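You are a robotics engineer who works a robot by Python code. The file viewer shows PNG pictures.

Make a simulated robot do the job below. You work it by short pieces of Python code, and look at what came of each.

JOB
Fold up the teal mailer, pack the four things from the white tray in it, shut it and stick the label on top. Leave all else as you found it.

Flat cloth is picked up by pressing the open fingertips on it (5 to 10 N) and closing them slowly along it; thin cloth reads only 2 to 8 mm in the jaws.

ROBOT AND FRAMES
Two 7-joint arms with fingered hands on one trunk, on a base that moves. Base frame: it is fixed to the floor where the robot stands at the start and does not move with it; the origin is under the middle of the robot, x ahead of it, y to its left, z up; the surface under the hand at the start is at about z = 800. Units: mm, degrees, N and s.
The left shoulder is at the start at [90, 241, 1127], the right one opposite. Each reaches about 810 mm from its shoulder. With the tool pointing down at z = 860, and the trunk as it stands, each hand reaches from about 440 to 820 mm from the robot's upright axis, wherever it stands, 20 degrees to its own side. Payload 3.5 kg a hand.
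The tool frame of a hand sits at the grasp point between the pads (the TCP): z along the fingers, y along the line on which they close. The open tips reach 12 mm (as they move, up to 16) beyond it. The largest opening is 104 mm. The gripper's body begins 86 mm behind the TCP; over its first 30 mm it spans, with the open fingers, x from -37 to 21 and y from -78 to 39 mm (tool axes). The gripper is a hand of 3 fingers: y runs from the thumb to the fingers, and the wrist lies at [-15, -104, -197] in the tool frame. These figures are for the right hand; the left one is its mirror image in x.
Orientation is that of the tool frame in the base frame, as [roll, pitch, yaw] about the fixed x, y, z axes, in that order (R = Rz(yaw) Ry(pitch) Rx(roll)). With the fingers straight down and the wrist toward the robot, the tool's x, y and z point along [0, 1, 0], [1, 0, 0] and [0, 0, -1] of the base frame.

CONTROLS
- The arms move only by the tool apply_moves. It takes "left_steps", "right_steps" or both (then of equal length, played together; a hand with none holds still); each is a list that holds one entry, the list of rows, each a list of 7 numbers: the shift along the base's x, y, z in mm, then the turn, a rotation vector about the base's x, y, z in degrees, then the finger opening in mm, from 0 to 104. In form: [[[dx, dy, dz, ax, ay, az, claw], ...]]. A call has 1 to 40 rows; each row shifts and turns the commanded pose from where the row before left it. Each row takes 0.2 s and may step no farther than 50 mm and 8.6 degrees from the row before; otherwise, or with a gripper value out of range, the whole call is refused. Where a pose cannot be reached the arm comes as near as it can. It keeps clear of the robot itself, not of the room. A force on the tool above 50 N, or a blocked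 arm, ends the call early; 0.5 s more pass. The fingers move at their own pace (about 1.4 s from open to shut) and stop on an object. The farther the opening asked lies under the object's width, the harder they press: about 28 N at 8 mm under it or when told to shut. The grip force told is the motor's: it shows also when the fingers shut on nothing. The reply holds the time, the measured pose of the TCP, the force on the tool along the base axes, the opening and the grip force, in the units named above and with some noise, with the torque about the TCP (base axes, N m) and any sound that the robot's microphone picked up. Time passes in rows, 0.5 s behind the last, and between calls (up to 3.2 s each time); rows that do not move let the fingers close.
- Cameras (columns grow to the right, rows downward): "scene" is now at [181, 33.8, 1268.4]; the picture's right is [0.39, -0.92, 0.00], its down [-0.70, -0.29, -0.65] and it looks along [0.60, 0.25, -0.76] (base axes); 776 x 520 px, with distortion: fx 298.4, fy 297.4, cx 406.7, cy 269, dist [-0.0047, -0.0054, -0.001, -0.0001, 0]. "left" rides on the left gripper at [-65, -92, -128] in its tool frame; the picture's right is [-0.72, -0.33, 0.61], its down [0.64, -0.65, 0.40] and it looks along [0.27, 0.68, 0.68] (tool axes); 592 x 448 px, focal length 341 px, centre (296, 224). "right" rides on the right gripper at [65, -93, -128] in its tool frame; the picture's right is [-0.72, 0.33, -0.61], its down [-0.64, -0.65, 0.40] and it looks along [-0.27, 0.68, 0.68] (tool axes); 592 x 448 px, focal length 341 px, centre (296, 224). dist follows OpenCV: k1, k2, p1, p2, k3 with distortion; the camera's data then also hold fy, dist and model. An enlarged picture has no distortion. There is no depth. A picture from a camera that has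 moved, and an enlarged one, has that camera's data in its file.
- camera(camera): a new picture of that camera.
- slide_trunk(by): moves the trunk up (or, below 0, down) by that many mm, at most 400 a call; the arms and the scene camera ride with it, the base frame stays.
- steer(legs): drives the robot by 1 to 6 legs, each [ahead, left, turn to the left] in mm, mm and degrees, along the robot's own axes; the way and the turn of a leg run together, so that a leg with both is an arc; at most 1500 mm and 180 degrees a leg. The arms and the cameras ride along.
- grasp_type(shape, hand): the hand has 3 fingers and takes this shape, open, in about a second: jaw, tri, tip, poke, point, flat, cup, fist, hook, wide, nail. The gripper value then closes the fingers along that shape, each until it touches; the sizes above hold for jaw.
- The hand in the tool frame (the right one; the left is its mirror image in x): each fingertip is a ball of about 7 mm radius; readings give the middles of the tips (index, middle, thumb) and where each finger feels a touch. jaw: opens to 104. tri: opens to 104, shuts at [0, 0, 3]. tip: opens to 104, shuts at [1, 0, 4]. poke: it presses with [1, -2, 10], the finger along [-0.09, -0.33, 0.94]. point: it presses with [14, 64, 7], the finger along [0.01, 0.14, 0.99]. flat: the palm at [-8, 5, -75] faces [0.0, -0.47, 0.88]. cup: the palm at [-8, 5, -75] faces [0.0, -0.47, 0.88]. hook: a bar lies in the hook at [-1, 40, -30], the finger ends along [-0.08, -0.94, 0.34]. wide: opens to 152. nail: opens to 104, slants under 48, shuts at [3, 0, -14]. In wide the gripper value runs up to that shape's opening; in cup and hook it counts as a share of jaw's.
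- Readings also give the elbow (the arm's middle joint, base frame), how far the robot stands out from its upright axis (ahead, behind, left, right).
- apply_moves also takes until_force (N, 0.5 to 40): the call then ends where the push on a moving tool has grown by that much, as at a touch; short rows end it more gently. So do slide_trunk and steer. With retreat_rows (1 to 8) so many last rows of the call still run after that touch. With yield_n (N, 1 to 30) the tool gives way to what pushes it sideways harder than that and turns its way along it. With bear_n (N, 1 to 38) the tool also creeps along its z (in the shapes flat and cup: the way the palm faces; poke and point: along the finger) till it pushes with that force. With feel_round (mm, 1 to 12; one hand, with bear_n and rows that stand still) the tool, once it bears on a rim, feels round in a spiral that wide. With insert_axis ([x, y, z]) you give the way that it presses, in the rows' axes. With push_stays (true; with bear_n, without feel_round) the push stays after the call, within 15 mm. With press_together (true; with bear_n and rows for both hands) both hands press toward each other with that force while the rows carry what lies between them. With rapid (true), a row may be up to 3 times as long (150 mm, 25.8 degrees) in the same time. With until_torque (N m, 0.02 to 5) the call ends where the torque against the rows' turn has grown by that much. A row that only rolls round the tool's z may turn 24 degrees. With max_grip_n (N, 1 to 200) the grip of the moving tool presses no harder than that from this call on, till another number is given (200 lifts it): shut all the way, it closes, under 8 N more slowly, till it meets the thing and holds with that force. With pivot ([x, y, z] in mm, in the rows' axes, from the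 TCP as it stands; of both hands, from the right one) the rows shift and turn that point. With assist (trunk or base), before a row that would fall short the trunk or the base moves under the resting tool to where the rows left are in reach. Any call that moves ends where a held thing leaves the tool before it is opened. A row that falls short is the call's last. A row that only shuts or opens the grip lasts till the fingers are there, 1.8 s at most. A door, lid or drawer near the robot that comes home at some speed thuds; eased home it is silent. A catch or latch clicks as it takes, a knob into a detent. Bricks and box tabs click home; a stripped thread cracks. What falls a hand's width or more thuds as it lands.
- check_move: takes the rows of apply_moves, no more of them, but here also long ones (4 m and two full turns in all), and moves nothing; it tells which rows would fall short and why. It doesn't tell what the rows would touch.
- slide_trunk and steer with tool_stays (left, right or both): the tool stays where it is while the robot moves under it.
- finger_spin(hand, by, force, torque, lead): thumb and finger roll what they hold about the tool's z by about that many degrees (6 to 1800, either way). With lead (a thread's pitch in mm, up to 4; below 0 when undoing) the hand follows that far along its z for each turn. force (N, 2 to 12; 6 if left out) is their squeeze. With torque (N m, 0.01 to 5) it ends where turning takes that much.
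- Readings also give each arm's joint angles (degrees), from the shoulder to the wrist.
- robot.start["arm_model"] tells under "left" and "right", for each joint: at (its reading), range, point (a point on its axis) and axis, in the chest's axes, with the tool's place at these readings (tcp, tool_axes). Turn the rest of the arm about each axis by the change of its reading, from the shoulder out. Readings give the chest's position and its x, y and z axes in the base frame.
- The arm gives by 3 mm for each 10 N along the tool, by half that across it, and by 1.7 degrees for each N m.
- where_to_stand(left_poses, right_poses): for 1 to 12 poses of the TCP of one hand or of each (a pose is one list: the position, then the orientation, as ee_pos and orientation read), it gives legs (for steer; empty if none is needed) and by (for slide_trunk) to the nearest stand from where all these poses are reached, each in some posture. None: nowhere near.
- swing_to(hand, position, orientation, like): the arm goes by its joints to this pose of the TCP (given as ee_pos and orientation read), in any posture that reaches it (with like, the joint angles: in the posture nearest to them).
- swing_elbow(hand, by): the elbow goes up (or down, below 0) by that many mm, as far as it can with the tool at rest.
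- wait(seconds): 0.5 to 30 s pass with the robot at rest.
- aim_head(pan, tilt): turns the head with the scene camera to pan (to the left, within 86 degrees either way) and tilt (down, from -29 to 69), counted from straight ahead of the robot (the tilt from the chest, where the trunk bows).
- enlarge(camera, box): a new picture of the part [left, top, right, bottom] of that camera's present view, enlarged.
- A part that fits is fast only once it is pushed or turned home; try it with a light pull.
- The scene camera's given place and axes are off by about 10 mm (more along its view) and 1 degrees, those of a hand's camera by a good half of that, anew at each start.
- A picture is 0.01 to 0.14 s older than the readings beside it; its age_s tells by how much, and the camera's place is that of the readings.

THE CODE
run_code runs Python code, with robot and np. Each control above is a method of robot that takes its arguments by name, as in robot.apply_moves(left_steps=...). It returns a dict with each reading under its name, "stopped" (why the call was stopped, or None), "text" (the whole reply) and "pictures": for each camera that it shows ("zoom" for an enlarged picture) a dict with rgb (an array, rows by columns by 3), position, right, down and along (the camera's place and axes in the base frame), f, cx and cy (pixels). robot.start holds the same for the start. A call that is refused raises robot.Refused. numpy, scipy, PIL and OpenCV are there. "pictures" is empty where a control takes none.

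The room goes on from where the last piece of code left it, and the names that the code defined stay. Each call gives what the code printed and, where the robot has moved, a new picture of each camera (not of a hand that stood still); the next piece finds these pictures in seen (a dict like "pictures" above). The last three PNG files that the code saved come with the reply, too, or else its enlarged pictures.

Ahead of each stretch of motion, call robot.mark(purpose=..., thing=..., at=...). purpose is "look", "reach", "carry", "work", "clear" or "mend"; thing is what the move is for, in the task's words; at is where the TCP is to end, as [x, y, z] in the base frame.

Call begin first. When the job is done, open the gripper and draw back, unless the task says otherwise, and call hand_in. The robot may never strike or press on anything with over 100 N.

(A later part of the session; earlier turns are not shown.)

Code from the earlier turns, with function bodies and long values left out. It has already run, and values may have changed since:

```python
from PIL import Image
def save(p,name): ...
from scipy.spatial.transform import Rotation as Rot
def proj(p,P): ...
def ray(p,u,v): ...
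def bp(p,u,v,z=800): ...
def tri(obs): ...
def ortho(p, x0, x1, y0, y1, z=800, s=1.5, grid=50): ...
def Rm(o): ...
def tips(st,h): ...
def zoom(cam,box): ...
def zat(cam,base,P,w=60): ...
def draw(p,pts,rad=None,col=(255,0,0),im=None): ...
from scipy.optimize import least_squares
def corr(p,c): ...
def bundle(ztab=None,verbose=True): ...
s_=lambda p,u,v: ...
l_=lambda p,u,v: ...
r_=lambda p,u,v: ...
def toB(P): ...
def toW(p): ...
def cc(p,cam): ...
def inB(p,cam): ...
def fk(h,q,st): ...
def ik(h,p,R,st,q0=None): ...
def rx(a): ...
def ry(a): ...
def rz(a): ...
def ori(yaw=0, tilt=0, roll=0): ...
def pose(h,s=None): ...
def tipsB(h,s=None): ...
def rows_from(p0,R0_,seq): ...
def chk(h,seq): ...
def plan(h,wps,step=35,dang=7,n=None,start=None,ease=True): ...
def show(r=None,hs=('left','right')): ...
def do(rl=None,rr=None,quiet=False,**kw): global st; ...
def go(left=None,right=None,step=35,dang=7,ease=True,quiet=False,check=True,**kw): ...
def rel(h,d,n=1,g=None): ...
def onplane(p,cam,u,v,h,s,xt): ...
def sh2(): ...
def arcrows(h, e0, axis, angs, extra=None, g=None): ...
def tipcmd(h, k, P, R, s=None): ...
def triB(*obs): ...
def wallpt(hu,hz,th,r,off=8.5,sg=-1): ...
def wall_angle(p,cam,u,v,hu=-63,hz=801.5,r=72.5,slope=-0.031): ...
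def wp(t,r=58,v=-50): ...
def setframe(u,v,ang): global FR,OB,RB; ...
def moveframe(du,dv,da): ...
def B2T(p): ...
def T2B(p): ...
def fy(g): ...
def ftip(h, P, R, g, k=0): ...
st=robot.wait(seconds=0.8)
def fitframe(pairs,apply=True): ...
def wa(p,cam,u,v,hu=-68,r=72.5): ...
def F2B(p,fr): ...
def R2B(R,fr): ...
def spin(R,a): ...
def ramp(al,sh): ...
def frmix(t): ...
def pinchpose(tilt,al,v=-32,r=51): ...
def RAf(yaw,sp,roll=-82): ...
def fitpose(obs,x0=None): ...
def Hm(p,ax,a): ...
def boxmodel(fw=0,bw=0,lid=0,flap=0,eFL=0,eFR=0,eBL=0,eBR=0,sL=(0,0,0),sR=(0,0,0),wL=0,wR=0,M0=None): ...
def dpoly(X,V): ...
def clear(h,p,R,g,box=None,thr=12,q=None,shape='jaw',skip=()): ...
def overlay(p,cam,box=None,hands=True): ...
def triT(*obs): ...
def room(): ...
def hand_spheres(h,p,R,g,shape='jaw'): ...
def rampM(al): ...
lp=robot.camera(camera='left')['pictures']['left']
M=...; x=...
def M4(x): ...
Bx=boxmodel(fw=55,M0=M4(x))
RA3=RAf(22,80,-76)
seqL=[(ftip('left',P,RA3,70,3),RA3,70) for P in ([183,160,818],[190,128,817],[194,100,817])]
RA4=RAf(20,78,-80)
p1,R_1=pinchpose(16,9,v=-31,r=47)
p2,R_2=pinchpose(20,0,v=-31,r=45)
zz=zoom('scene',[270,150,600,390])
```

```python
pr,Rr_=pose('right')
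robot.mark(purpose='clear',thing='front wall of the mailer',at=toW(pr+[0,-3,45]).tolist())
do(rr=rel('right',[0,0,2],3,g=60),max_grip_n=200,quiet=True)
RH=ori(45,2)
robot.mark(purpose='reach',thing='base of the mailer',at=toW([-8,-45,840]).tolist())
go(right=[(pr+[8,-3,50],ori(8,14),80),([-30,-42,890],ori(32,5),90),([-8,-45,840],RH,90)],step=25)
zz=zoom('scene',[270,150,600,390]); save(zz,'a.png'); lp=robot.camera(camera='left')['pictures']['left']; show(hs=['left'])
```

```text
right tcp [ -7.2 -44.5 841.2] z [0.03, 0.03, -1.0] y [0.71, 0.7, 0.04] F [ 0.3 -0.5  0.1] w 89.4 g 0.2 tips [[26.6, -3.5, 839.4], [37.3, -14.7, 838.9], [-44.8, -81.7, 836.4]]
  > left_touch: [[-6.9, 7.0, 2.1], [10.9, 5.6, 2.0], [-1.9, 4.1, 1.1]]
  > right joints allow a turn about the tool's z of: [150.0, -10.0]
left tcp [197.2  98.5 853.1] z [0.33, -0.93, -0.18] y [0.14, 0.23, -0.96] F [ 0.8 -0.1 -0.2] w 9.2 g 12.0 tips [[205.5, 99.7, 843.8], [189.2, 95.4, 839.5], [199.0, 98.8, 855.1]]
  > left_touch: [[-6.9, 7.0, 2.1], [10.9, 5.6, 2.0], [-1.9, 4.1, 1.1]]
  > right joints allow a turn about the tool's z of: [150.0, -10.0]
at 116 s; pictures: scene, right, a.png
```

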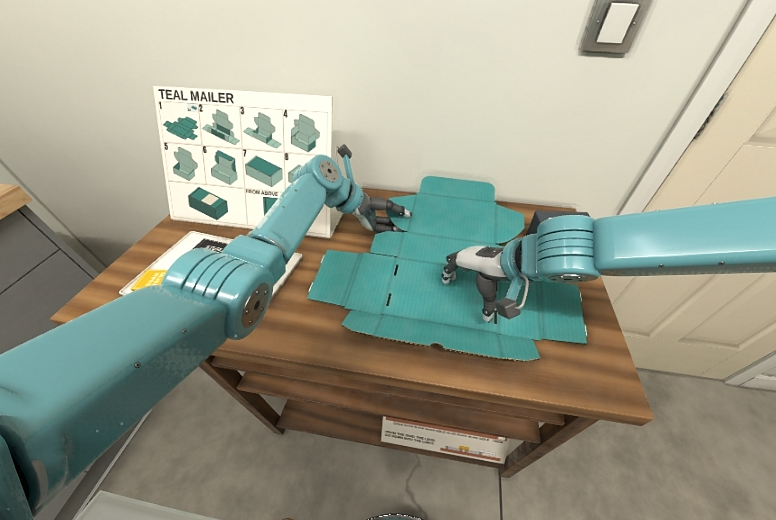

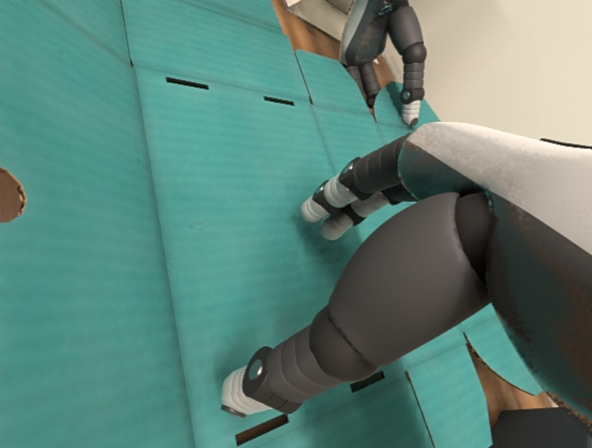

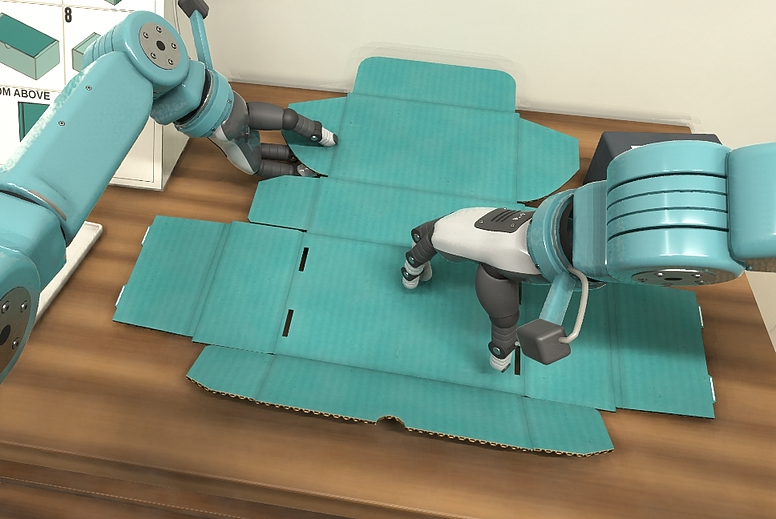

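```python
rp=seen['right']
x,M=fitpose([((68.5,106,0),s_(zz,305,231)),((141.5,98.3,0),s_(zz,327,177)),((269.6,-98.3,0),s_(zz,519,110)),((269.6,98.3,0),s_(zz,347,93)),((-48.5,102.3,0),s_(zz,285,336)),((48.5,102.3,0),s_(zz,306,247)),((-48.5,-102.3,0),s_(zz,517,374)),((-60.7,-259.3,0),s_(zz,714,417)),((-60.7,259.3,0),s_(zz,113,319)),
   ((-48.5,102.3,0),r_(rp,167,79)),((48.5,102.3,0),r_(rp,294,103)),((68.5,-106,0),r_(rp,408,372)),((-48.5,-102.3,0),r_(rp,237,440))],x0=[0,0,15,0,-10,-3])
print(M((-68,0,0)),M((68,0,0)))
pl,Rl=pose('left'); cp=pl+Rl@[2,5,1.5]; loc=(np.linalg.inv(M4(x))@np.r_[cp,1])[:3]; print('pinch nominal',loc)
```

```text
pose [14.7 -1.4 14.3  0.3 -9.7 -1.2] res [1.2 0.9 3.2 0.3 0.6 0.7 1.4 1.4 2.4 0.6 0.3 2.3 1.8]
[-52.3  -0.  804.8] [ 81.7  -2.8 827.7]
pinch nominal [182.4 102.8 802.1]
at 116 s; pictures: none, as the robot has not moved
```

```python
moveframe(16,-1.4,-1.2)
pl,Rl=pose('left')
def Arot(R,a): return ry(-a)@R
robot.mark(purpose='work',thing='base of the mailer (hold it down)',at=toW([-13,-44,812]).tolist())
go(left=[(pl+[-10,0,0],Arot(Rl,10),0)],right=[([-16,-44,828],RH,90),([-13,-44,814],RH,90)],step=8,dang=3)
do(rr=rel('right',[0,0,0],4),bear_n=16,push_stays=True); show(hs=['left'])
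zz=zoom('scene',[270,150,600,390]); Image.fromarray(overlay(zz,'scene',boxmodel(fw=28,bw=24),False)).save('a.png')
```

```text
frame [-26.  -11.4  -1.2]
left tcp [170.1 105.9 852.8] z [0.39, -0.92, -0.11] y [0.3, 0.24, -0.92] F [3.2 1.4 0.2] w 9.4 g 12.1 tips [[181.2, 108.0, 844.0], [165.3, 101.4, 837.2], [172.5, 106.9, 854.7]]
right tcp [-13.6 -43.  818. ] z [0.03, 0.03, -1.0] y [0.7, 0.71, 0.04] F [-3.   0.7  5. ] w 89.1 g 0.0 tips [[19.8, -1.7, 816.2], [29.6, -14.5, 816.2], [-50.9, -80.5, 813.2]]
  > left_touch: [[-5.8, 7.8, 1.6], [10.8, 6.8, 1.6], [-2.3, 4.6, 1.3]]
  > right_touch: [-, [-14.8, 52.5, 11.7], -]
  > left joints allow a turn about the tool's z of: [60.0, -20.0]
  > right joints allow a turn about the tool's z of: [170.0, -10.0]
right tcp [-14.5 -43.7 814.1] z [0.02, 0.02, -1.0] y [0.71, 0.71, 0.03] F [-0.4 -0.7 14.6] w 91.6 g 0.0 tips [[19.1, -2.6, 811.8], [31.7, -14.9, 812.1], [-51.6, -81.7, 809.6]]
  > left_mean force: [1.41, 0.68, -0.02]
  > left_touch: [[-5.0, 6.4, 1.9], [11.1, 7.8, 2.7], [-3.1, 5.5, 0.3]]
  > right_mean force: [-1.49, -0.17, 12.1]
  > right_still pressing with: 16
  > right_touch: [-, [-10.2, 54.0, 12.8], [1.5, -59.4, 8.9]]
  > right joints allow a turn about the tool's z of: [180.0, -10.0]
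left tcp [168.4 106.6 853.4] z [0.38, -0.92, -0.11] y [0.3, 0.24, -0.92] F [1.4 0.9 0.8] w 8.8 g 12.2 tips [[179.5, 108.6, 844.6], [163.3, 102.6, 837.2], [170.4, 106.6, 854.8]]
  > left_mean force: [1.41, 0.68, -0.02]
  > left_touch: [[-5.0, 6.4, 1.9], [11.1, 7.8, 2.7], [-3.1, 5.5, 0.3]]
  > right_mean force: [-1.49, -0.17, 12.1]
  > right_still pressing with: 16
  > right_touch: [-, [-10.2, 54.0, 12.8], [1.5, -59.4, 8.9]]
  > right joints allow a turn about the tool's z of: [180.0, -10.0]
at 119 s; pictures: scene, right, left, a.png
```

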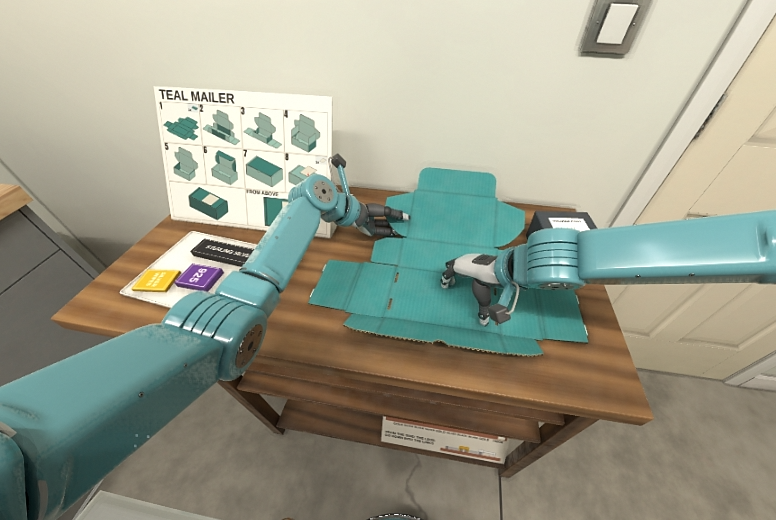

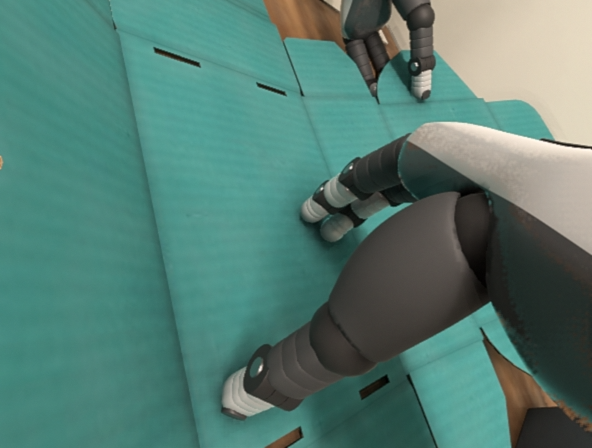

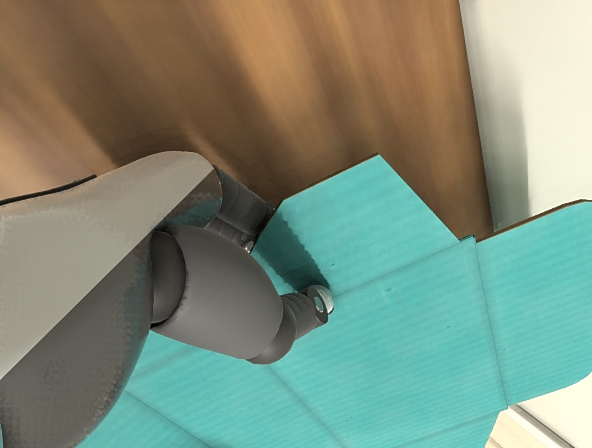

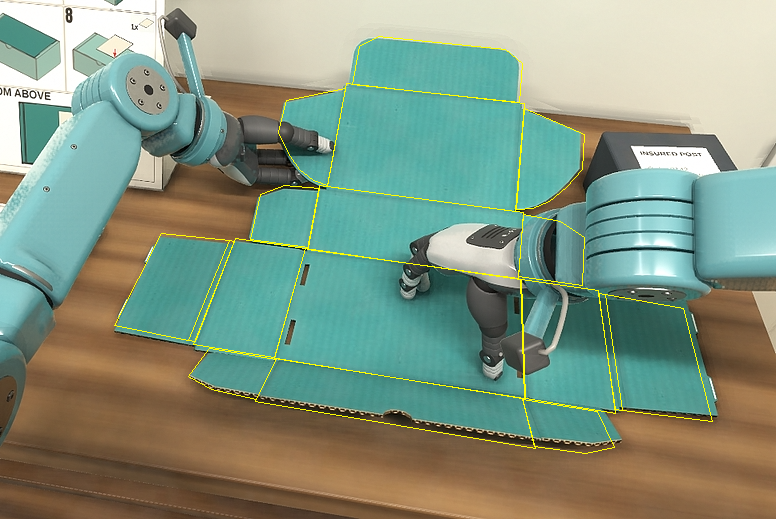

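```python
moveframe(-2.5,-0.5,0)
def Apose(th,r=120,v=108,g=None):
    R=RAf(np.interp(th,[25,60,95,125,160],[20,18,14,10,6]),np.interp(th,[25,60,95,125,160],[68,35,8,2,0]),np.interp(th,[25,60,95,125,160],[-83,-78,-74,-72,-68]))
    g=float(np.interp(th,[25,45,95,125],[20,36,60,104])) if g is None else g
    t=np.radians(th); e=np.array([np.cos(t),0,np.sin(t)]); n=np.array([np.sin(t),0,-np.cos(t)])
    P=np.array([68,v,801])+r*e+(8+8.5*abs(R[:,0]@n))*n
    return ftip('left',P,R,g,3),R,g
q=None
for th in (30,45,60,80,95,110,125,140,150,158):
    p,R,g=Apose(th); q,e=ik('left',p,R,st,q); J=toB(fk('left',q,st)[2])
    print(th,p,q,round(e,1),'elb',J[3],clear('left',p,R,g,boxmodel(fw=28,bw=th),10,q))
print(chk('left',[Apose(t) for t in (30,45,60,80,95,110,125,140,150,158)]))
print(clear('right',*pose('right'),90,boxmodel(fw=28,bw=98),20))
for yw,P in ((30,[-5,-218,812]),(40,[-5,-222,812]),(20,[0,-215,812])):
    print(yw,[clear('right',P,ori(yw,2),90,boxmodel(fw=28,bw=t),15,skip=('table','innerR','stripR','sideR')) for t in (40,90,120,140,158)],ftip('right',P,ori(yw),-90*0,0)-0,[ (np.array(P)+ori(yw)@t).round() for t in ([6,52,3],[-11,52,3],[0,-53,3])])
```

```text
frame [-28.5 -11.8  -1.2]
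30 [169.6 107.1 872.4] [ 58.5   7.4 -13.3  58.6  50.4 -67.6  97.8] 0.0 elb [-225.5  279.7  944. ] {'lid:idx0': 7, 'lid:mid0': 3, 'wingL:idx2': 0, 'wingL:mid0': 0}
45 [145.  103.4 900.9] [ 51.3  10.4 -15.2  76.8  46.2 -66.   96.5] 0.0 elb [-252.3  293.7  916.7] {'lid:idx0': 7, 'lid:mid0': 4, 'wingL:idx2': -8, 'wingL:mid0': 0}
60 [114.7 101.  919.4] [ 44.7  13.8 -16.7  90.7  43.2 -62.1  91.9] 0.0 elb [-280.4  309.7  896. ] {'lid:idx0': 6, 'lid:mid0': 5, 'wingL:idx2': -9, 'wingL:mid0': 0}
80 [ 68.7  99.9 931.6] [ 36.6  19.2 -17.6 103.9  43.8 -55.6  82.9] 0.0 elb [-318.7  335.5  878.6] {'lid:idx0': 7, 'lid:mid0': 6, 'wingL:idx2': -10, 'wingL:mid2': -3}
95 [ 32.  100.6 929.9] [ 29.9  24.3 -18.4 111.   46.6 -47.3  73.4] 0.0 elb [-352.4  359.2  871.6] {'lid:idx0': 7, 'lid:mid0': 6, 'wingL:idx2': -8, 'wingL:mid2': -6}
110 [ -9.   99.7 925.4] [ 23.5  28.  -17.7 118.4  47.9 -45.3  71.2] 0.0 elb [-383.8  376.3  868.4] {'lid:idx0': 10, 'lid:mid0': 6, 'wingL:idx3': -8, 'wingL:mid2': -10}
125 [-48.6  99.9 912.4] [ 16.3  32.2 -17.4 123.7  49.9 -40.6  67. ] 0.0 elb [-418.2  394.7  870.4] {'lid:mid0': 7, 'wingL:idx3': -8, 'wingL:mid2': -10}
140 [-73.6 101.8 894. ] [ 11.7  35.4 -17.8 125.6  51.5 -37.3  63.5] 0.0 elb [-439.7  408.4  876.1] {'lid:mid0': 7, 'wingL:idx3': 7, 'wingL:mid2': -3}
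150 [-87.5 103.1 878.3] [  9.   37.6 -18.7 125.7  53.  -34.2  60.4] 0.0 elb [-451.6  417.   881.3] {'lid:mid0': 7, 'wingL:mid0': 0}
158 [-96.7 104.1 864.1] [  7.4  39.3 -19.9 125.   54.6 -31.4  57.4] 0.0 elb [-458.6  423.6  885.9] {'lid:mid0': 7, 'wingL:mid0': 0}
every row is in reach
left fingertips at the last pose, as now bent (base frame): [[516.0, 330.0, 868.0], [517.0, 336.0, 852.0], [503.0, 336.0, 865.0]]
{'table:idx0': 6, 'table:mid0': 5, 'table:thumb0': 3, 'base:idx0': 3, 'base:mid0': 3, 'base:thumb0': 0, 'front:thumb0': 12, 'back:mid2': 12, 'lid:mid2': 16}
30 [{}, {}, {}, {'eBR:idx1': 12}, {'eBR:idx0': 12}] [  -8.3 -226.8  815.5] [array([  37., -187.,  809.]), array([  46., -202.,  809.]), array([ -51., -244.,  809.])]
40 [{}, {}, {}, {'eBR:idx1': 10}, {'eBR:idx0': 9}] [  -6.7 -231.3  815.5] [array([  31., -184.,  809.]), array([  42., -197.,  809.]), array([ -46., -256.,  809.])]
20 [{}, {}, {}, {}, {}] [  -4.8 -223.1  815.5] [array([  47., -192.,  809.]), array([  53., -208.,  809.]), array([ -50., -233.,  809.])]
at 119 s; pictures: scene
```

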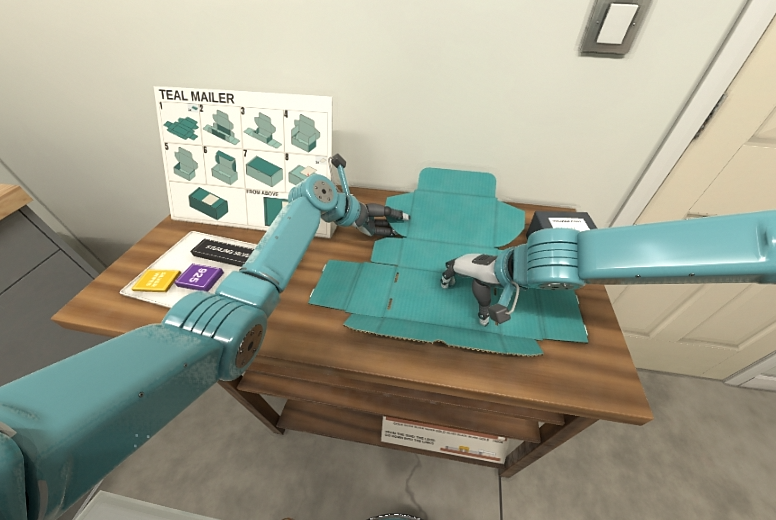

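```python
def Apose(th,r=120,v=108,g=None):
    K=[25,45,60,95,125,160]
    R=RAf(np.interp(th,K,[20,11,6,2,2,2]),np.interp(th,K,[68,50,35,8,2,0]),np.interp(th,K,[-85,-84,-80,-75,-72,-68]))
    g=float(np.interp(th,[25,45,95,125,160],[18,28,36,48,62])) if g is None else g
    t=np.radians(th); e=np.array([np.cos(t),0,np.sin(t)]); n=np.array([np.sin(t),0,-np.cos(t)])
    P=np.array([68,v,801])+r*e+(8+8.5*abs(R[:,0]@n))*n
    return ftip('left',P,R,g,3),R,g
q=None
for th in (30,45,60,80,95,110,125,140,150,158):
    p,R,g=Apose(th); q,e=ik('left',p,R,st,q); J=toB(fk('left',q,st)[2])
    print(th,round(e,1),'elb',J[3],clear('left',p,R,g,boxmodel(fw=28,bw=th),6,q))
robot.mark(purpose='work',thing='back wall of the mailer',at=toW(Apose(95)[0]).tolist())
go(left=[Apose(t) for t in (33,45,60,78,95)],step=14,dang=6,max_grip_n=200)
zz=zoom('scene',[270,130,600,370]); Image.fromarray(overlay(zz,'scene',boxmodel(fw=28,bw=95),False)).save('a.png')
go(left=[Apose(t) for t in (78,60,44)],step=18,dang=7)
st=robot.wait(seconds=0.5); show()
zz=zoom('scene',[270,130,600,370]); Image.fromarray(overlay(zz,'scene',boxmodel(fw=28,bw=44),False)).save('b.png')
```

```text
30 0.0 elb [-223.   279.5  947.4] {'lid:mid0': 3, 'wingL:idx0': 1, 'wingL:mid0': 0}
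45 0.0 elb [-239.6  293.7  930.4] {'lid:mid0': 4, 'wingL:idx2': 1, 'wingL:mid0': 0}
60 0.0 elb [-260.3  309.2  913.4] {'lid:idx0': 6, 'lid:mid0': 5, 'wingL:idx0': 2, 'wingL:mid0': 0}
80 0.0 elb [-296.5  325.3  889.1] {'lid:mid0': 6, 'wingL:idx0': 3, 'wingL:mid0': 0}
95 0.0 elb [-326.2  335.1  874.3] {'wingL:idx0': 4, 'wingL:mid0': 0}
110 0.0 elb [-355.2  343.2  863.5] {'wingL:mid0': 0}
125 0.0 elb [-386.6  349.4  855.1] {'wingL:mid0': 0}
140 0.0 elb [-416.2  353.7  850.1] {'wingL:mid0': 0}
150 0.0 elb [-435.   355.3  848.2] {'wingL:mid0': 0}
158 0.0 elb [-448.7  356.   847.4] {'lid:thumb0': 4, 'wingL:mid0': 0, 'wingL:thumb0': 1}
left tcp [ 42.  107.9 928.1] z [0.03, -0.97, -0.26] y [0.99, 0.07, -0.14] F [ 1.2 -0.8  0.6] w 36.0 g 0.1 tips [[67.1, 104.8, 930.2], [66.6, 108.7, 912.9], [16.6, 102.6, 931.3]]
  > left_touch: [-, [12.0, 21.4, 4.7], -]
  > right_still pressing with: 16
  > right_touch: [-, [-8.7, 54.6, 10.9], [2.5, -59.8, 9.0]]
  > left joints allow a turn about the tool's z of: [100.0, -130.0]
left tcp [151.3 106.8 895.5] z [0.2, -0.98, -0.1] y [0.6, 0.2, -0.77] F [0.2 0.5 0.3] w 29.5 g 0.1 tips [[169.3, 108.0, 882.7], [156.9, 106.4, 871.9], [139.1, 99.5, 913.1]]
  > right_still pressing with: 16
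  > right_touch: [-, [-9.3, 53.6, 12.0], [3.1, -59.8, 8.5]]
  > left joints allow a turn about the tool's z of: [80.0, -40.0]
left tcp [151.3 107.3 895.9] z [0.2, -0.98, -0.1] y [0.6, 0.2, -0.77] F [ 0.1  0.3 -0.9] w 29.0 g 0.0 tips [[169.3, 108.5, 883.1], [156.9, 106.8, 872.3], [139.1, 99.9, 913.5]]
right tcp [-12.6 -42.8 815. ] z [0.02, 0.01, -1.0] y [0.71, 0.71, 0.02] F [-2.7 -1.8 15.7] w 88.8 g 0.1 tips [[21.1, -1.8, 812.4], [31.6, -13.6, 812.4], [-50.4, -80.5, 810.6]]
  > left_mean force: [-0.01, 0.02, -0.11]
  > left_touch: [-, [11.7, 15.2, 3.1], -]
  > right_mean force: [-2.33, -0.54, 15.85]
  > right_still pressing with: 16
  > right_touch: [-, [-9.5, 54.1, 11.7], [3.0, -59.3, 9.0]]
at 126 s; pictures: scene, left, a.png, b.png
```

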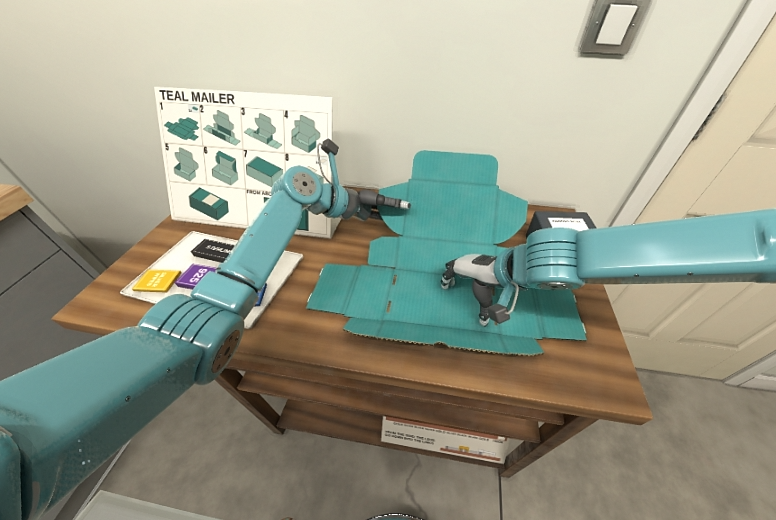

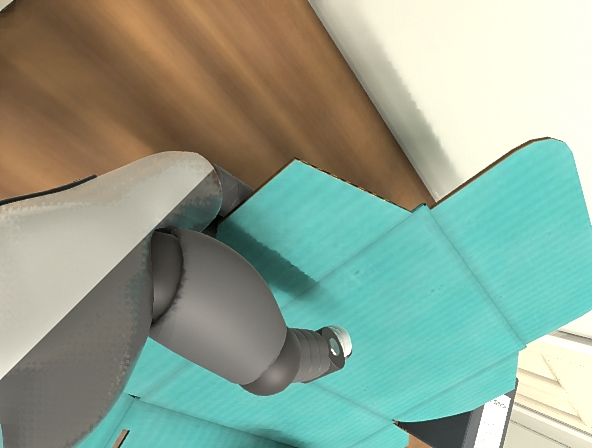

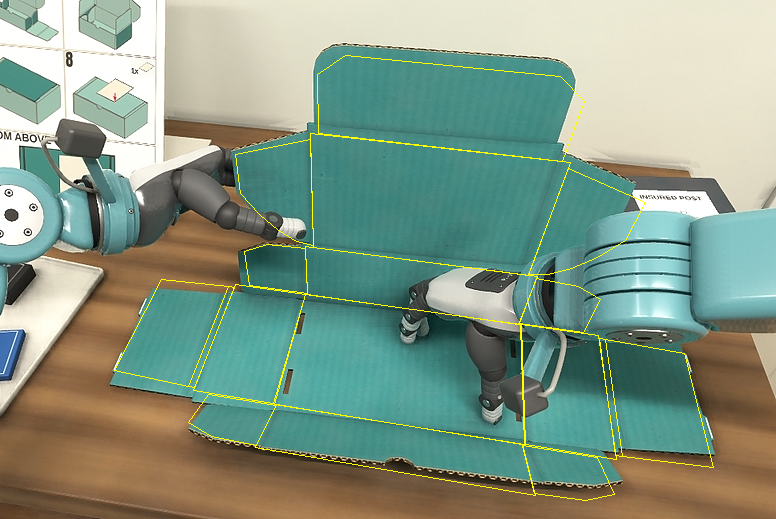

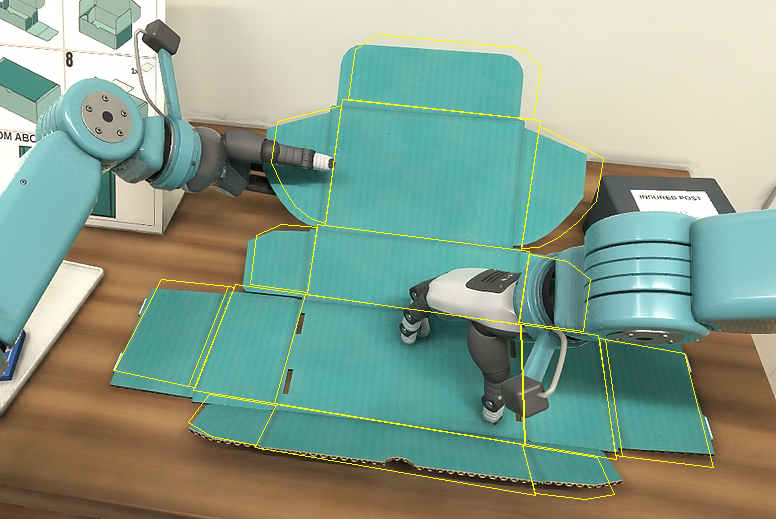

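```python
qz=inB(zz,'scene')
fitframe([((48.5,102.3),bp(qz,303,313,802)),((-48.5,102.3),bp(qz,286,394,802)),((-60.7,-259.3),bp(qz,714,453,802)),((-60.7,259.3),bp(qz,110,383,802)),((60.3,259.5),bp(qz,155,283,802)),((-68.3,-182.3),bp(qz,617,451,802))])
RH2=ori(22,2); pr,_=pose('right')
seq=[(pr+[0,-8,32],ori(43,2),92),([-8,-150,858],ori(30,2),92),([-2,-218,830],RH2,92),([-2,-218,816],RH2,92)]
for p,R,g in seq: print(clear('right',p,R,g,boxmodel(fw=28,bw=44),12))
robot.mark(purpose='reach',thing='right side panel of the mailer',at=toW(seq[-1][0]).tolist())
go(right=seq,step=28,quiet=True)
robot.mark(purpose='work',thing='right side panel of the mailer (hold it down)',at=toW([-2,-218,812]).tolist())
do(rr=rel('right',[0,0,0],5),bear_n=26,push_stays=True)
zz=zoom('scene',[270,130,620,370]); Image.fromarray(overlay(zz,'scene',boxmodel(fw=28,bw=44),False)).save('b.png')
```

```text
shift [-0.8  0.3] ang 2.67 res [2.1 3.  2.5 1.6 5.1 1.3]
frame [-29.3 -11.5   1.5]
{}
{}
{}
{'table:idx0': 8, 'table:mid0': 7, 'table:thumb0': 4, 'sideR:idx0': 9, 'stripR:idx0': 6, 'innerR:idx0': 5, 'innerR:mid0': 5, 'innerR:thumb0': 2}
right tcp [   1.5 -218.7  813.5] z [0.03, 0.01, -1.0] y [0.93, 0.38, 0.03] F [ 1.5 -2.3 27.7] w 91.6 g 0.0 tips [[48.2, -193.5, 812.1], [54.7, -208.8, 811.0], [-50.8, -240.6, 809.5]]
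  > left_mean force: [0.44, -0.01, -0.58]
  > right_mean force: [1.04, -1.24, 23.76]
  > right_still pressing with: 26
  > right_touch: [-, [-8.6, 54.2, 12.4], [1.9, -62.8, 8.2]]
  > right joints allow a turn about the tool's z of: [150.0, -10.0]
at 130 s; pictures: scene, right, b.png
```

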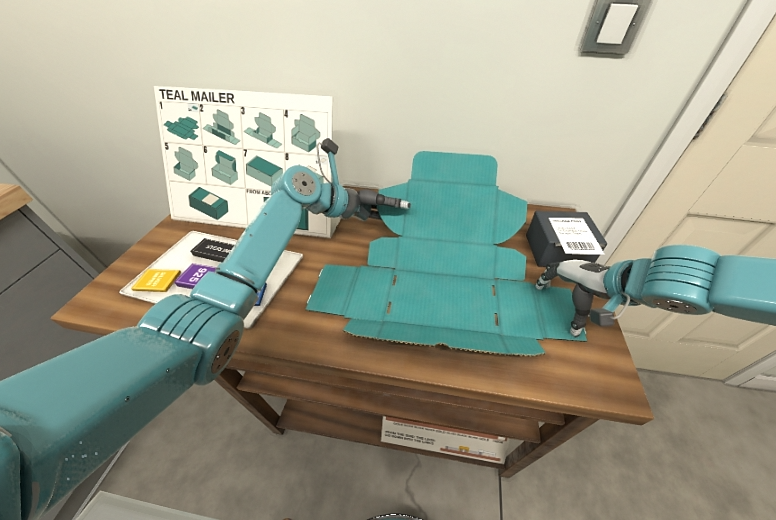

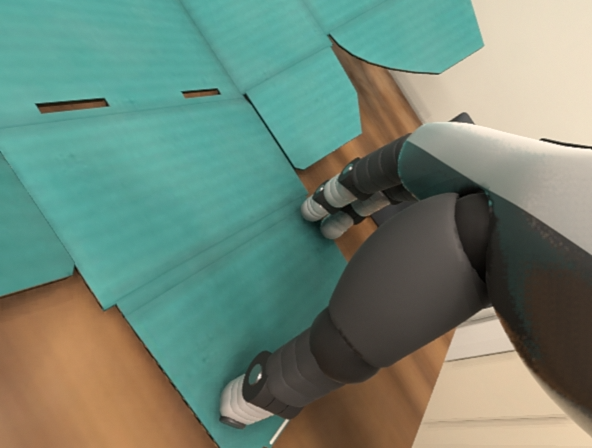

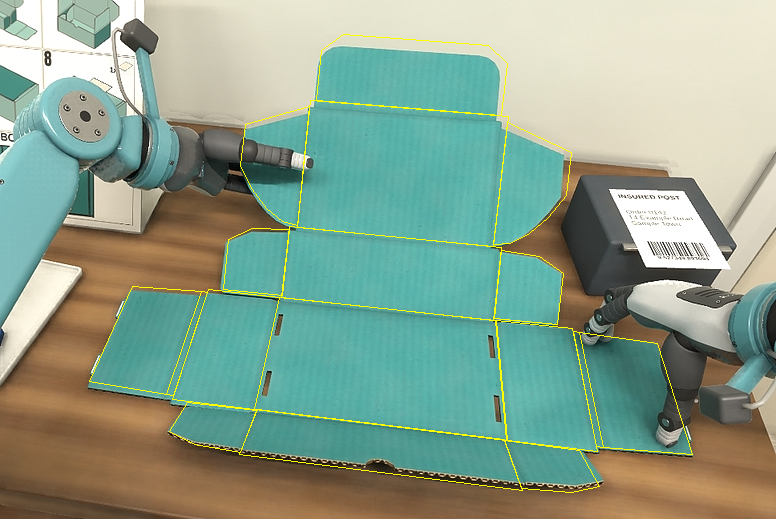

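```python
def A2(th): return Apose(th,r=np.interp(th,[44,80,160],[122,132,132]),g=float(np.interp(th,[45,95,125,160],[28,36,52,78])))
for th in (140,150,160): print(clear('left',*A2(th),boxmodel(fw=28,bw=th),8))
robot.mark(purpose='work',thing='back wall of the mailer',at=toW(A2(160)[0]).tolist())
go(left=[A2(t) for t in (60,78,95,112,128,144,160)],step=18,dang=6)
zz=zoom('scene',[270,170,620,410]); Image.fromarray(overlay(zz,'scene',boxmodel(fw=28,bw=160),False)).save('a.png'); za=zz
rp=robot.camera(camera='right')['pictures']['right']; Image.fromarray(overlay(rp,'right',boxmodel(fw=28,bw=160),False)).save('b.png')
```

```text
{'lid:mid0': 7, 'wingL:mid0': 0}
{'lid:mid0': 7, 'wingL:mid0': 0}
{'lid:mid0': 7, 'wingL:mid0': 0}
left tcp [-95.1 107.3 867.4] z [0.04, -0.92, -0.38] y [1.0, 0.04, 0.02] F [2.8 0.4 5.3] w 82.5 g 0.1 tips [[-49.7, 103.4, 871.8], [-45.7, 111.0, 856.9], [-141.9, 102.3, 865.5]]
  > left_touch: [-, [15.3, 50.7, 11.4], -]
  > right_still pressing with: 26
  > right_touch: [-, [-9.5, 55.2, 12.0], [2.9, -61.3, 8.9]]
  > left joints allow a turn about the tool's z of: [10.0, -130.0]
at 135 s; pictures: scene, left, a.png, b.png
```

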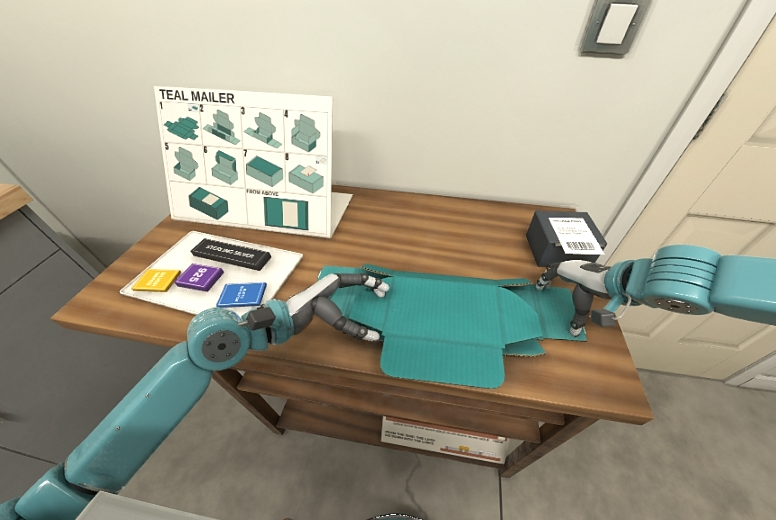

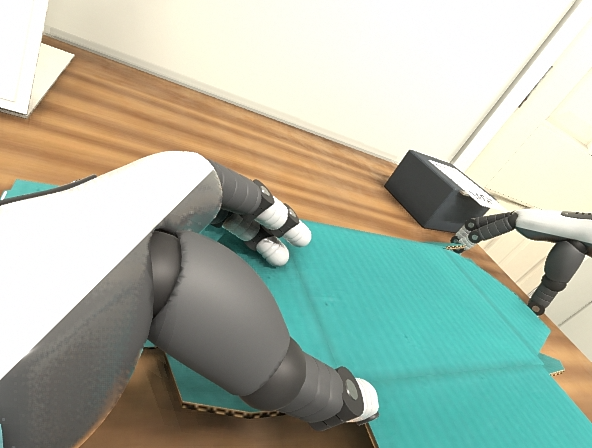

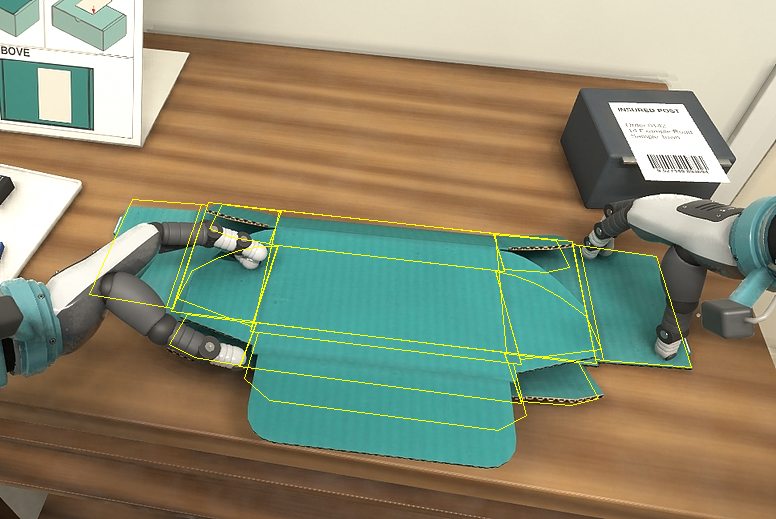

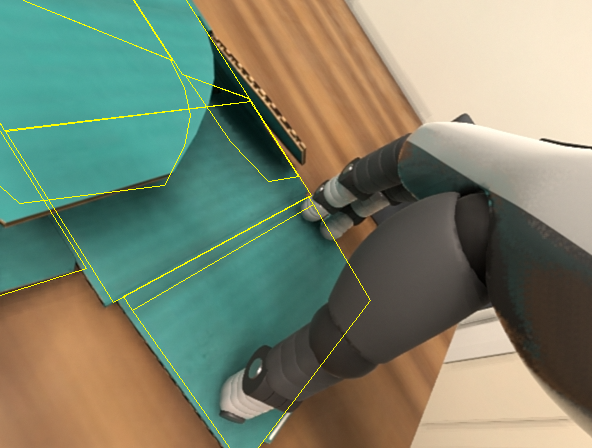

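```python
def panelM(name,a):
    z=801; g=lambda k:a.get(k,0)
    M0=np.eye(4); M0[:3,:3]=rz(g('yaw')); M0[:2,3]=[g('du'),g('dv')]
    Mf=M0@Hm([-68,0,z],[0,1,0],g('fw')); Mb=M0@Hm([68,0,z],[0,-1,0],g('bw')); Ml=Mb@Hm([140,0,z],[0,-1,0],g('lid'))
    D={'base':M0,'front':Mf,'back':Mb,'lid':Ml,'flap':Ml@Hm([269,0,z],[0,-1,0],g('flap'))}
    for s,n in ((1,'L'),(-1,'R')):
        D['eF'+n]=Mf@Hm([0,s*105.6,z],[s,0,0],g('eF'+n)); D['eB'+n]=Mb@Hm([0,s*105.6,z],[s,0,0],g('eB'+n)); D['wing'+n]=Ml@Hm([0,s*98,z],[s,0,0],g('w'+n))
        D['side'+n]=M0@Hm([0,s*108.3,z],[s,0,0],g('s'+n)); D['strip'+n]=D['side'+n]@Hm([0,s*182,z],[s,0,0],g('t'+n)); D['inner'+n]=D['strip'+n]@Hm([0,s*188,z],[s,0,0],g('i'+n))
    return D[name]
def ppt(name,uv,a): return (panelM(name,a)@np.array([uv[0],uv[1],801.5,1]))[:3]
def fitang(obs,free,fixed={}):
    ks=list(free)
    def f(x):
        a=dict(fixed); a.update(zip(ks,x)); r=[]
        for nm,uv,(c,p,u,v) in obs:
            q=inB(p,c); X=ppt(nm,uv,a); z=(X-q['position'])@q['along']; r+=list((proj(q,X)-[u,v])*z/q['f'])
        return np.array(r)
    s=least_squares(f,[free[k] for k in ks],loss='soft_l1'); out={k:round(float(v),1) for k,v in zip(ks,s.x)}
    print(out,'res',np.linalg.norm(s.fun.reshape(-1,2),axis=1)); return out
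A=fitang([('back',(121,-167.5),s_(za,571,246)),('back',(121,-167.5),r_(rp,305,160)),('lid',(239,-162),s_(za,594,357)),('lid',(269.6,-98.3),s_(za,515,378)),('lid',(239,-162),r_(rp,165,176)),('lid',(269.6,98.3),s_(za,248,352)),('base',(-60.7,-259.3),s_(za,691,367)),('base',(-68.3,-182.3),r_(rp,105,305)),('base',(60.3,259.5),s_(za,126,206))],{'bw':130,'lid':50,'du':0,'dv':0,'yaw':0})
for n,uv in (('back',(140,0)),('lid',(269,0)),('lid',(337,0))): print(ppt(n,uv,A))
st=robot.wait(seconds=0.5); show(hs=['left'])
```

```text
{'bw': 136.3, 'lid': 46.3, 'du': -6.1, 'dv': 1.5, 'yaw': 1.3} res [ 1.5  4.1  5.4  1.  29.2  3.6  0.6  0.9  1.1]
[  9.5   1.9 850.4]
[-119.    -1.1  844.4]
[-186.9   -2.6  841.3]
left tcp [-96.1 108.4 865.7] z [0.04, -0.92, -0.38] y [1.0, 0.04, 0.01] F [-0.8  2.5  3.8] w 80.4 g 0.0 tips [[-50.7, 104.5, 869.8], [-52.0, 111.3, 853.6], [-142.9, 103.4, 864.1]]
  > left_mean force: [1.09, 1.04, 3.63]
  > left_touch: [-, [16.1, 44.3, 11.4], -]
  > right_mean force: [-2.58, -3.26, 25.53]
  > right_still pressing with: 26
  > right_touch: [-, [-8.9, 53.9, 12.6], [3.1, -61.1, 8.8]]
at 136 s; pictures: scene
```

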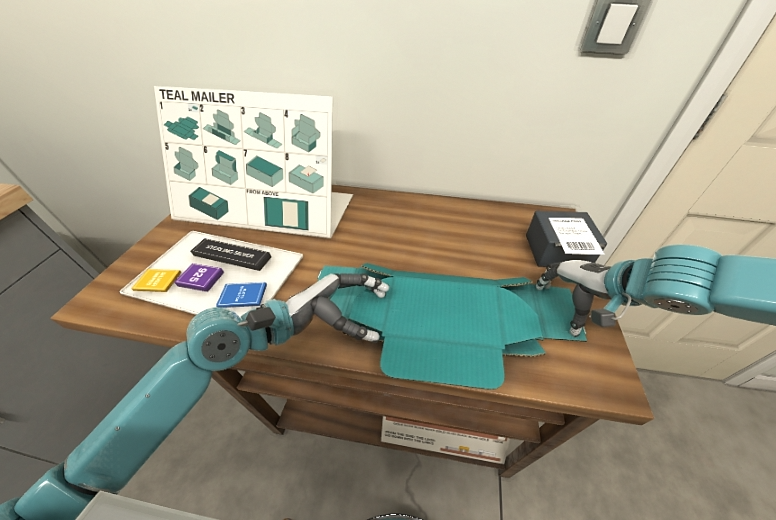

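```python
moveframe(A['du'],A['dv'],A['yaw'])
def bwpt(th,r=58,v=15,off=8):
    t=np.radians(th); return np.array([68+r*np.cos(t)+off*np.sin(t),v,801+r*np.sin(t)-off*np.cos(t)])
pr,_=pose('right'); pl,Rl=pose('left'); RP=ori(75,0)
seq=[(pr+[0,0,45],ori(28,2),90),(ftip('right',bwpt(136)+[8,-50,50],ori(60),85,0),ori(60),85),(ftip('right',bwpt(133),RP,85,0),RP,85)]
seq2=[(ftip('right',bwpt(t),RP,85,0),RP,85) for t in (143,153,163)]
for p,R,g in seq: print(p,clear('right',p,R,g,boxmodel(fw=28,bw=136,lid=46),12))
print(clear('right',*seq2[-1],boxmodel(fw=28,bw=162,lid=5),12))
print(chk('right',seq+seq2))
print(chk('right',[(p,ori(55,-6),g) for p,R,g in seq+seq2]))
```

```text
frame [-35.4 -10.2   2.8]
[   1.6 -219.4  858.3] {}
[ 20.1 -81.1 900.5] {}
[ 27.2 -34.7 852.4] {'back:idx0': 3, 'back:thumb0': -6, 'lid:idx0': 10, 'lid:thumb0': -7, 'wingR:thumb0': 6}
{'back:idx0': -1, 'back:mid0': 4, 'back:thumb0': -3, 'lid:idx0': 8, 'lid:thumb0': -6, 'wingR:thumb0': 6}
every row is in reach
right fingertips at the last pose, as now bent (base frame): [[585.0, 232.0, 812.0], [601.0, 225.0, 812.0], [546.0, 131.0, 812.0]]
every row is in reach
right fingertips at the last pose, as now bent (base frame): [[601.0, 223.0, 807.0], [613.0, 211.0, 807.0], [530.0, 142.0, 818.0]]
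at 136 s; pictures: scene
```

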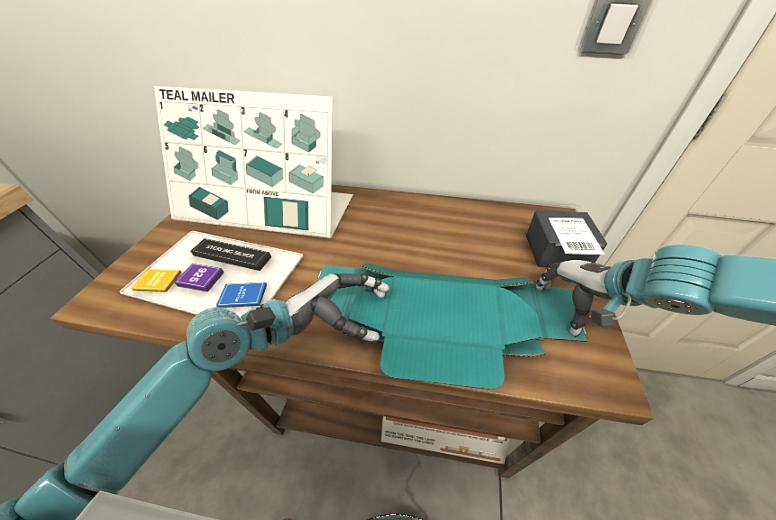

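```python
RP=ori(72,-8)
seq=[(pr+[0,0,45],ori(28,2),88),(ftip('right',bwpt(136)+[8,-50,50],ori(58,-5),85,0),ori(58,-5),85),(ftip('right',bwpt(133),RP,85,0),RP,85)]
seq2=[(ftip('right',bwpt(t),RP,85,0),RP,85) for t in (143,153,163)]
robot.mark(purpose='reach',thing='back wall of the mailer',at=toW(seq[-1][0]).tolist())
go(right=seq,step=30)
robot.mark(purpose='work',thing='back wall of the mailer',at=toW(seq2[-1][0]).tolist())
go(left=[(pl+[-15,0,-6],Rl,78)],right=seq2,step=7)
za=zoom('scene',[270,170,620,410]); Image.fromarray(overlay(za,'scene',boxmodel(fw=28,bw=162,lid=3),False)).save('a.png')
```

```text
right tcp [ 22.5 -34.5 849.2] z [-0.04, -0.13, -0.99] y [0.32, 0.94, -0.14] F [-1.2 -1.2  5.9] w 86.2 g 0.1 tips [[32.6, 14.2, 838.4], [49.5, 8.2, 838.5], [4.3, -85.8, 855.1]]
  > left_touch: [-, [15.9, 48.2, 11.6], -]
  > right_touch: [[10.1, 55.2, 10.0], -, [0.7, -53.3, 7.9]]
  > right joints allow a turn about the tool's z of: [20.0, -50.0]
left tcp [-101.5  108.1  860.1] z [0.02, -0.93, -0.38] y [1.0, 0.02, 0.0] F [0.9 0.2 0.9] w 80.9 g 0.0 tips [[-56.1, 103.0, 863.9], [-55.4, 109.5, 848.4], [-148.4, 104.2, 858.8]]
right tcp [ 13.4 -30.7 847. ] z [-0.02, -0.11, -0.99] y [0.31, 0.94, -0.11] F [ 8.4 -3.6 22.8] w 86.2 g 0.1 tips [[25.4, 16.0, 837.2], [40.5, 12.3, 837.7], [0.1, -79.6, 849.3]]
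  > left_touch: [-, [15.9, 46.1, 12.0], -]
  > right_touch: [[6.9, 53.6, 11.4], -, [-1.3, -54.8, 10.4]]
  > left joints allow a turn about the tool's z of: [10.0, -130.0]
  > right joints allow a turn about the tool's z of: [10.0, -60.0]
at 141 s; pictures: scene, right, left, a.png
```

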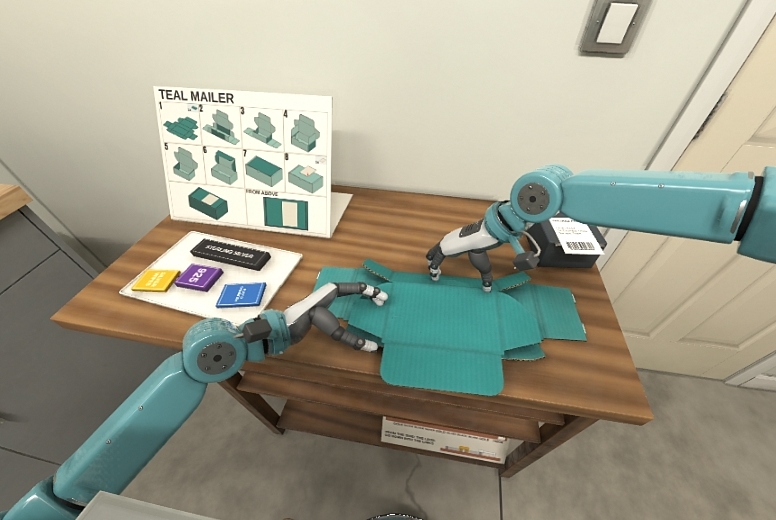

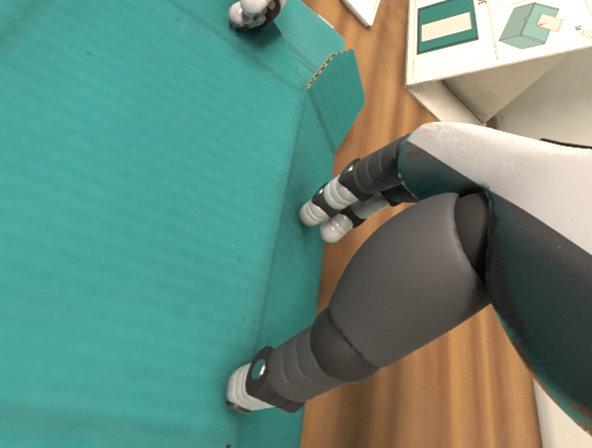

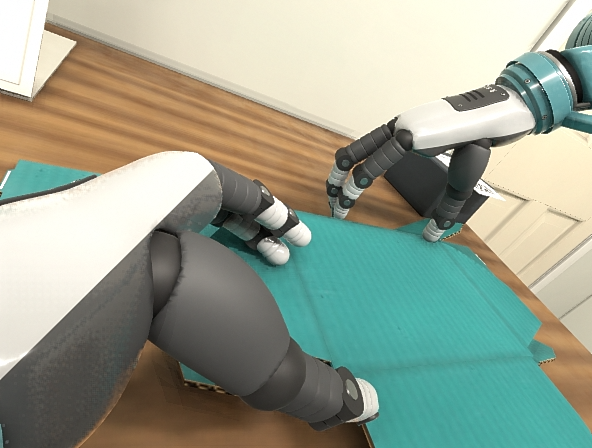

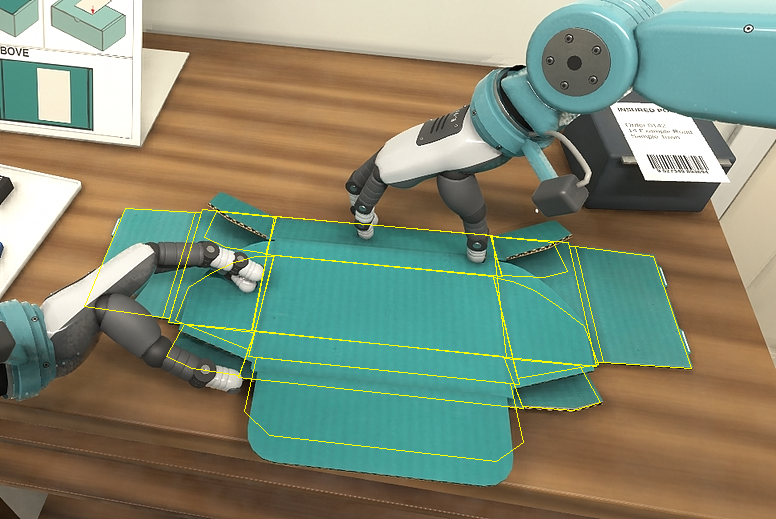

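```python
pr,_=pose('right')
seq=[(pr+[8,0,25],RP,85),(pr+[5,-70,50],ori(50,-3),88),([0,-205,850],ori(26,2),92),([0,-218,816],RH2,92)]
robot.mark(purpose='reach',thing='right side panel of the mailer',at=toW(seq[-1][0]).tolist())
go(right=seq,step=30,quiet=True)
do(rr=rel('right',[0,0,0],4),bear_n=22,push_stays=True)
robot.mark(purpose='clear',thing='lid of the mailer',at=toW(A2(70)[0]).tolist())
go(left=[A2(t) for t in (146,128,112,95,80,66)],step=20,dang=7)
zz=zoom('scene',[270,100,620,380]); Image.fromarray(overlay(zz,'scene',boxmodel(fw=28,bw=70,lid=5),False)).save('a.png')
rp=robot.camera(camera='right')['pictures']['right']
```

```text
right tcp [  -6.5 -217.3  814. ] z [0.02, 0.02, -1.0] y [0.92, 0.39, 0.03] F [-3.8  1.9 23.2] w 91.2 g 0.1 tips [[39.7, -190.4, 812.2], [45.4, -207.1, 811.3], [-57.2, -238.3, 810.0]]
  > left_mean force: [0.68, 0.76, 2.99]
  > left_touch: [-, [14.5, 46.7, 12.3], -]
  > right_mean force: [-1.32, 1.99, 21.84]
  > right_still pressing with: 22
  > right_touch: [-, [-12.2, 53.6, 12.0], [1.9, -61.0, 8.6]]
  > right joints allow a turn about the tool's z of: [150.0, -10.0]
left tcp [107.8 105.8 926.5] z [0.09, -0.98, -0.18] y [0.85, 0.17, -0.5] F [ 0.4 -0.1 -0.2] w 32.6 g 0.1 tips [[130.6, 105.2, 919.4], [122.3, 107.5, 904.5], [88.3, 98.8, 937.9]]
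  > right_still pressing with: 22
  > right_touch: [-, [-11.3, 55.2, 10.8], [1.9, -58.3, 8.6]]
  > left joints allow a turn about the tool's z of: [100.0, -90.0]
at 149 s; pictures: scene, right, left, a.png
```

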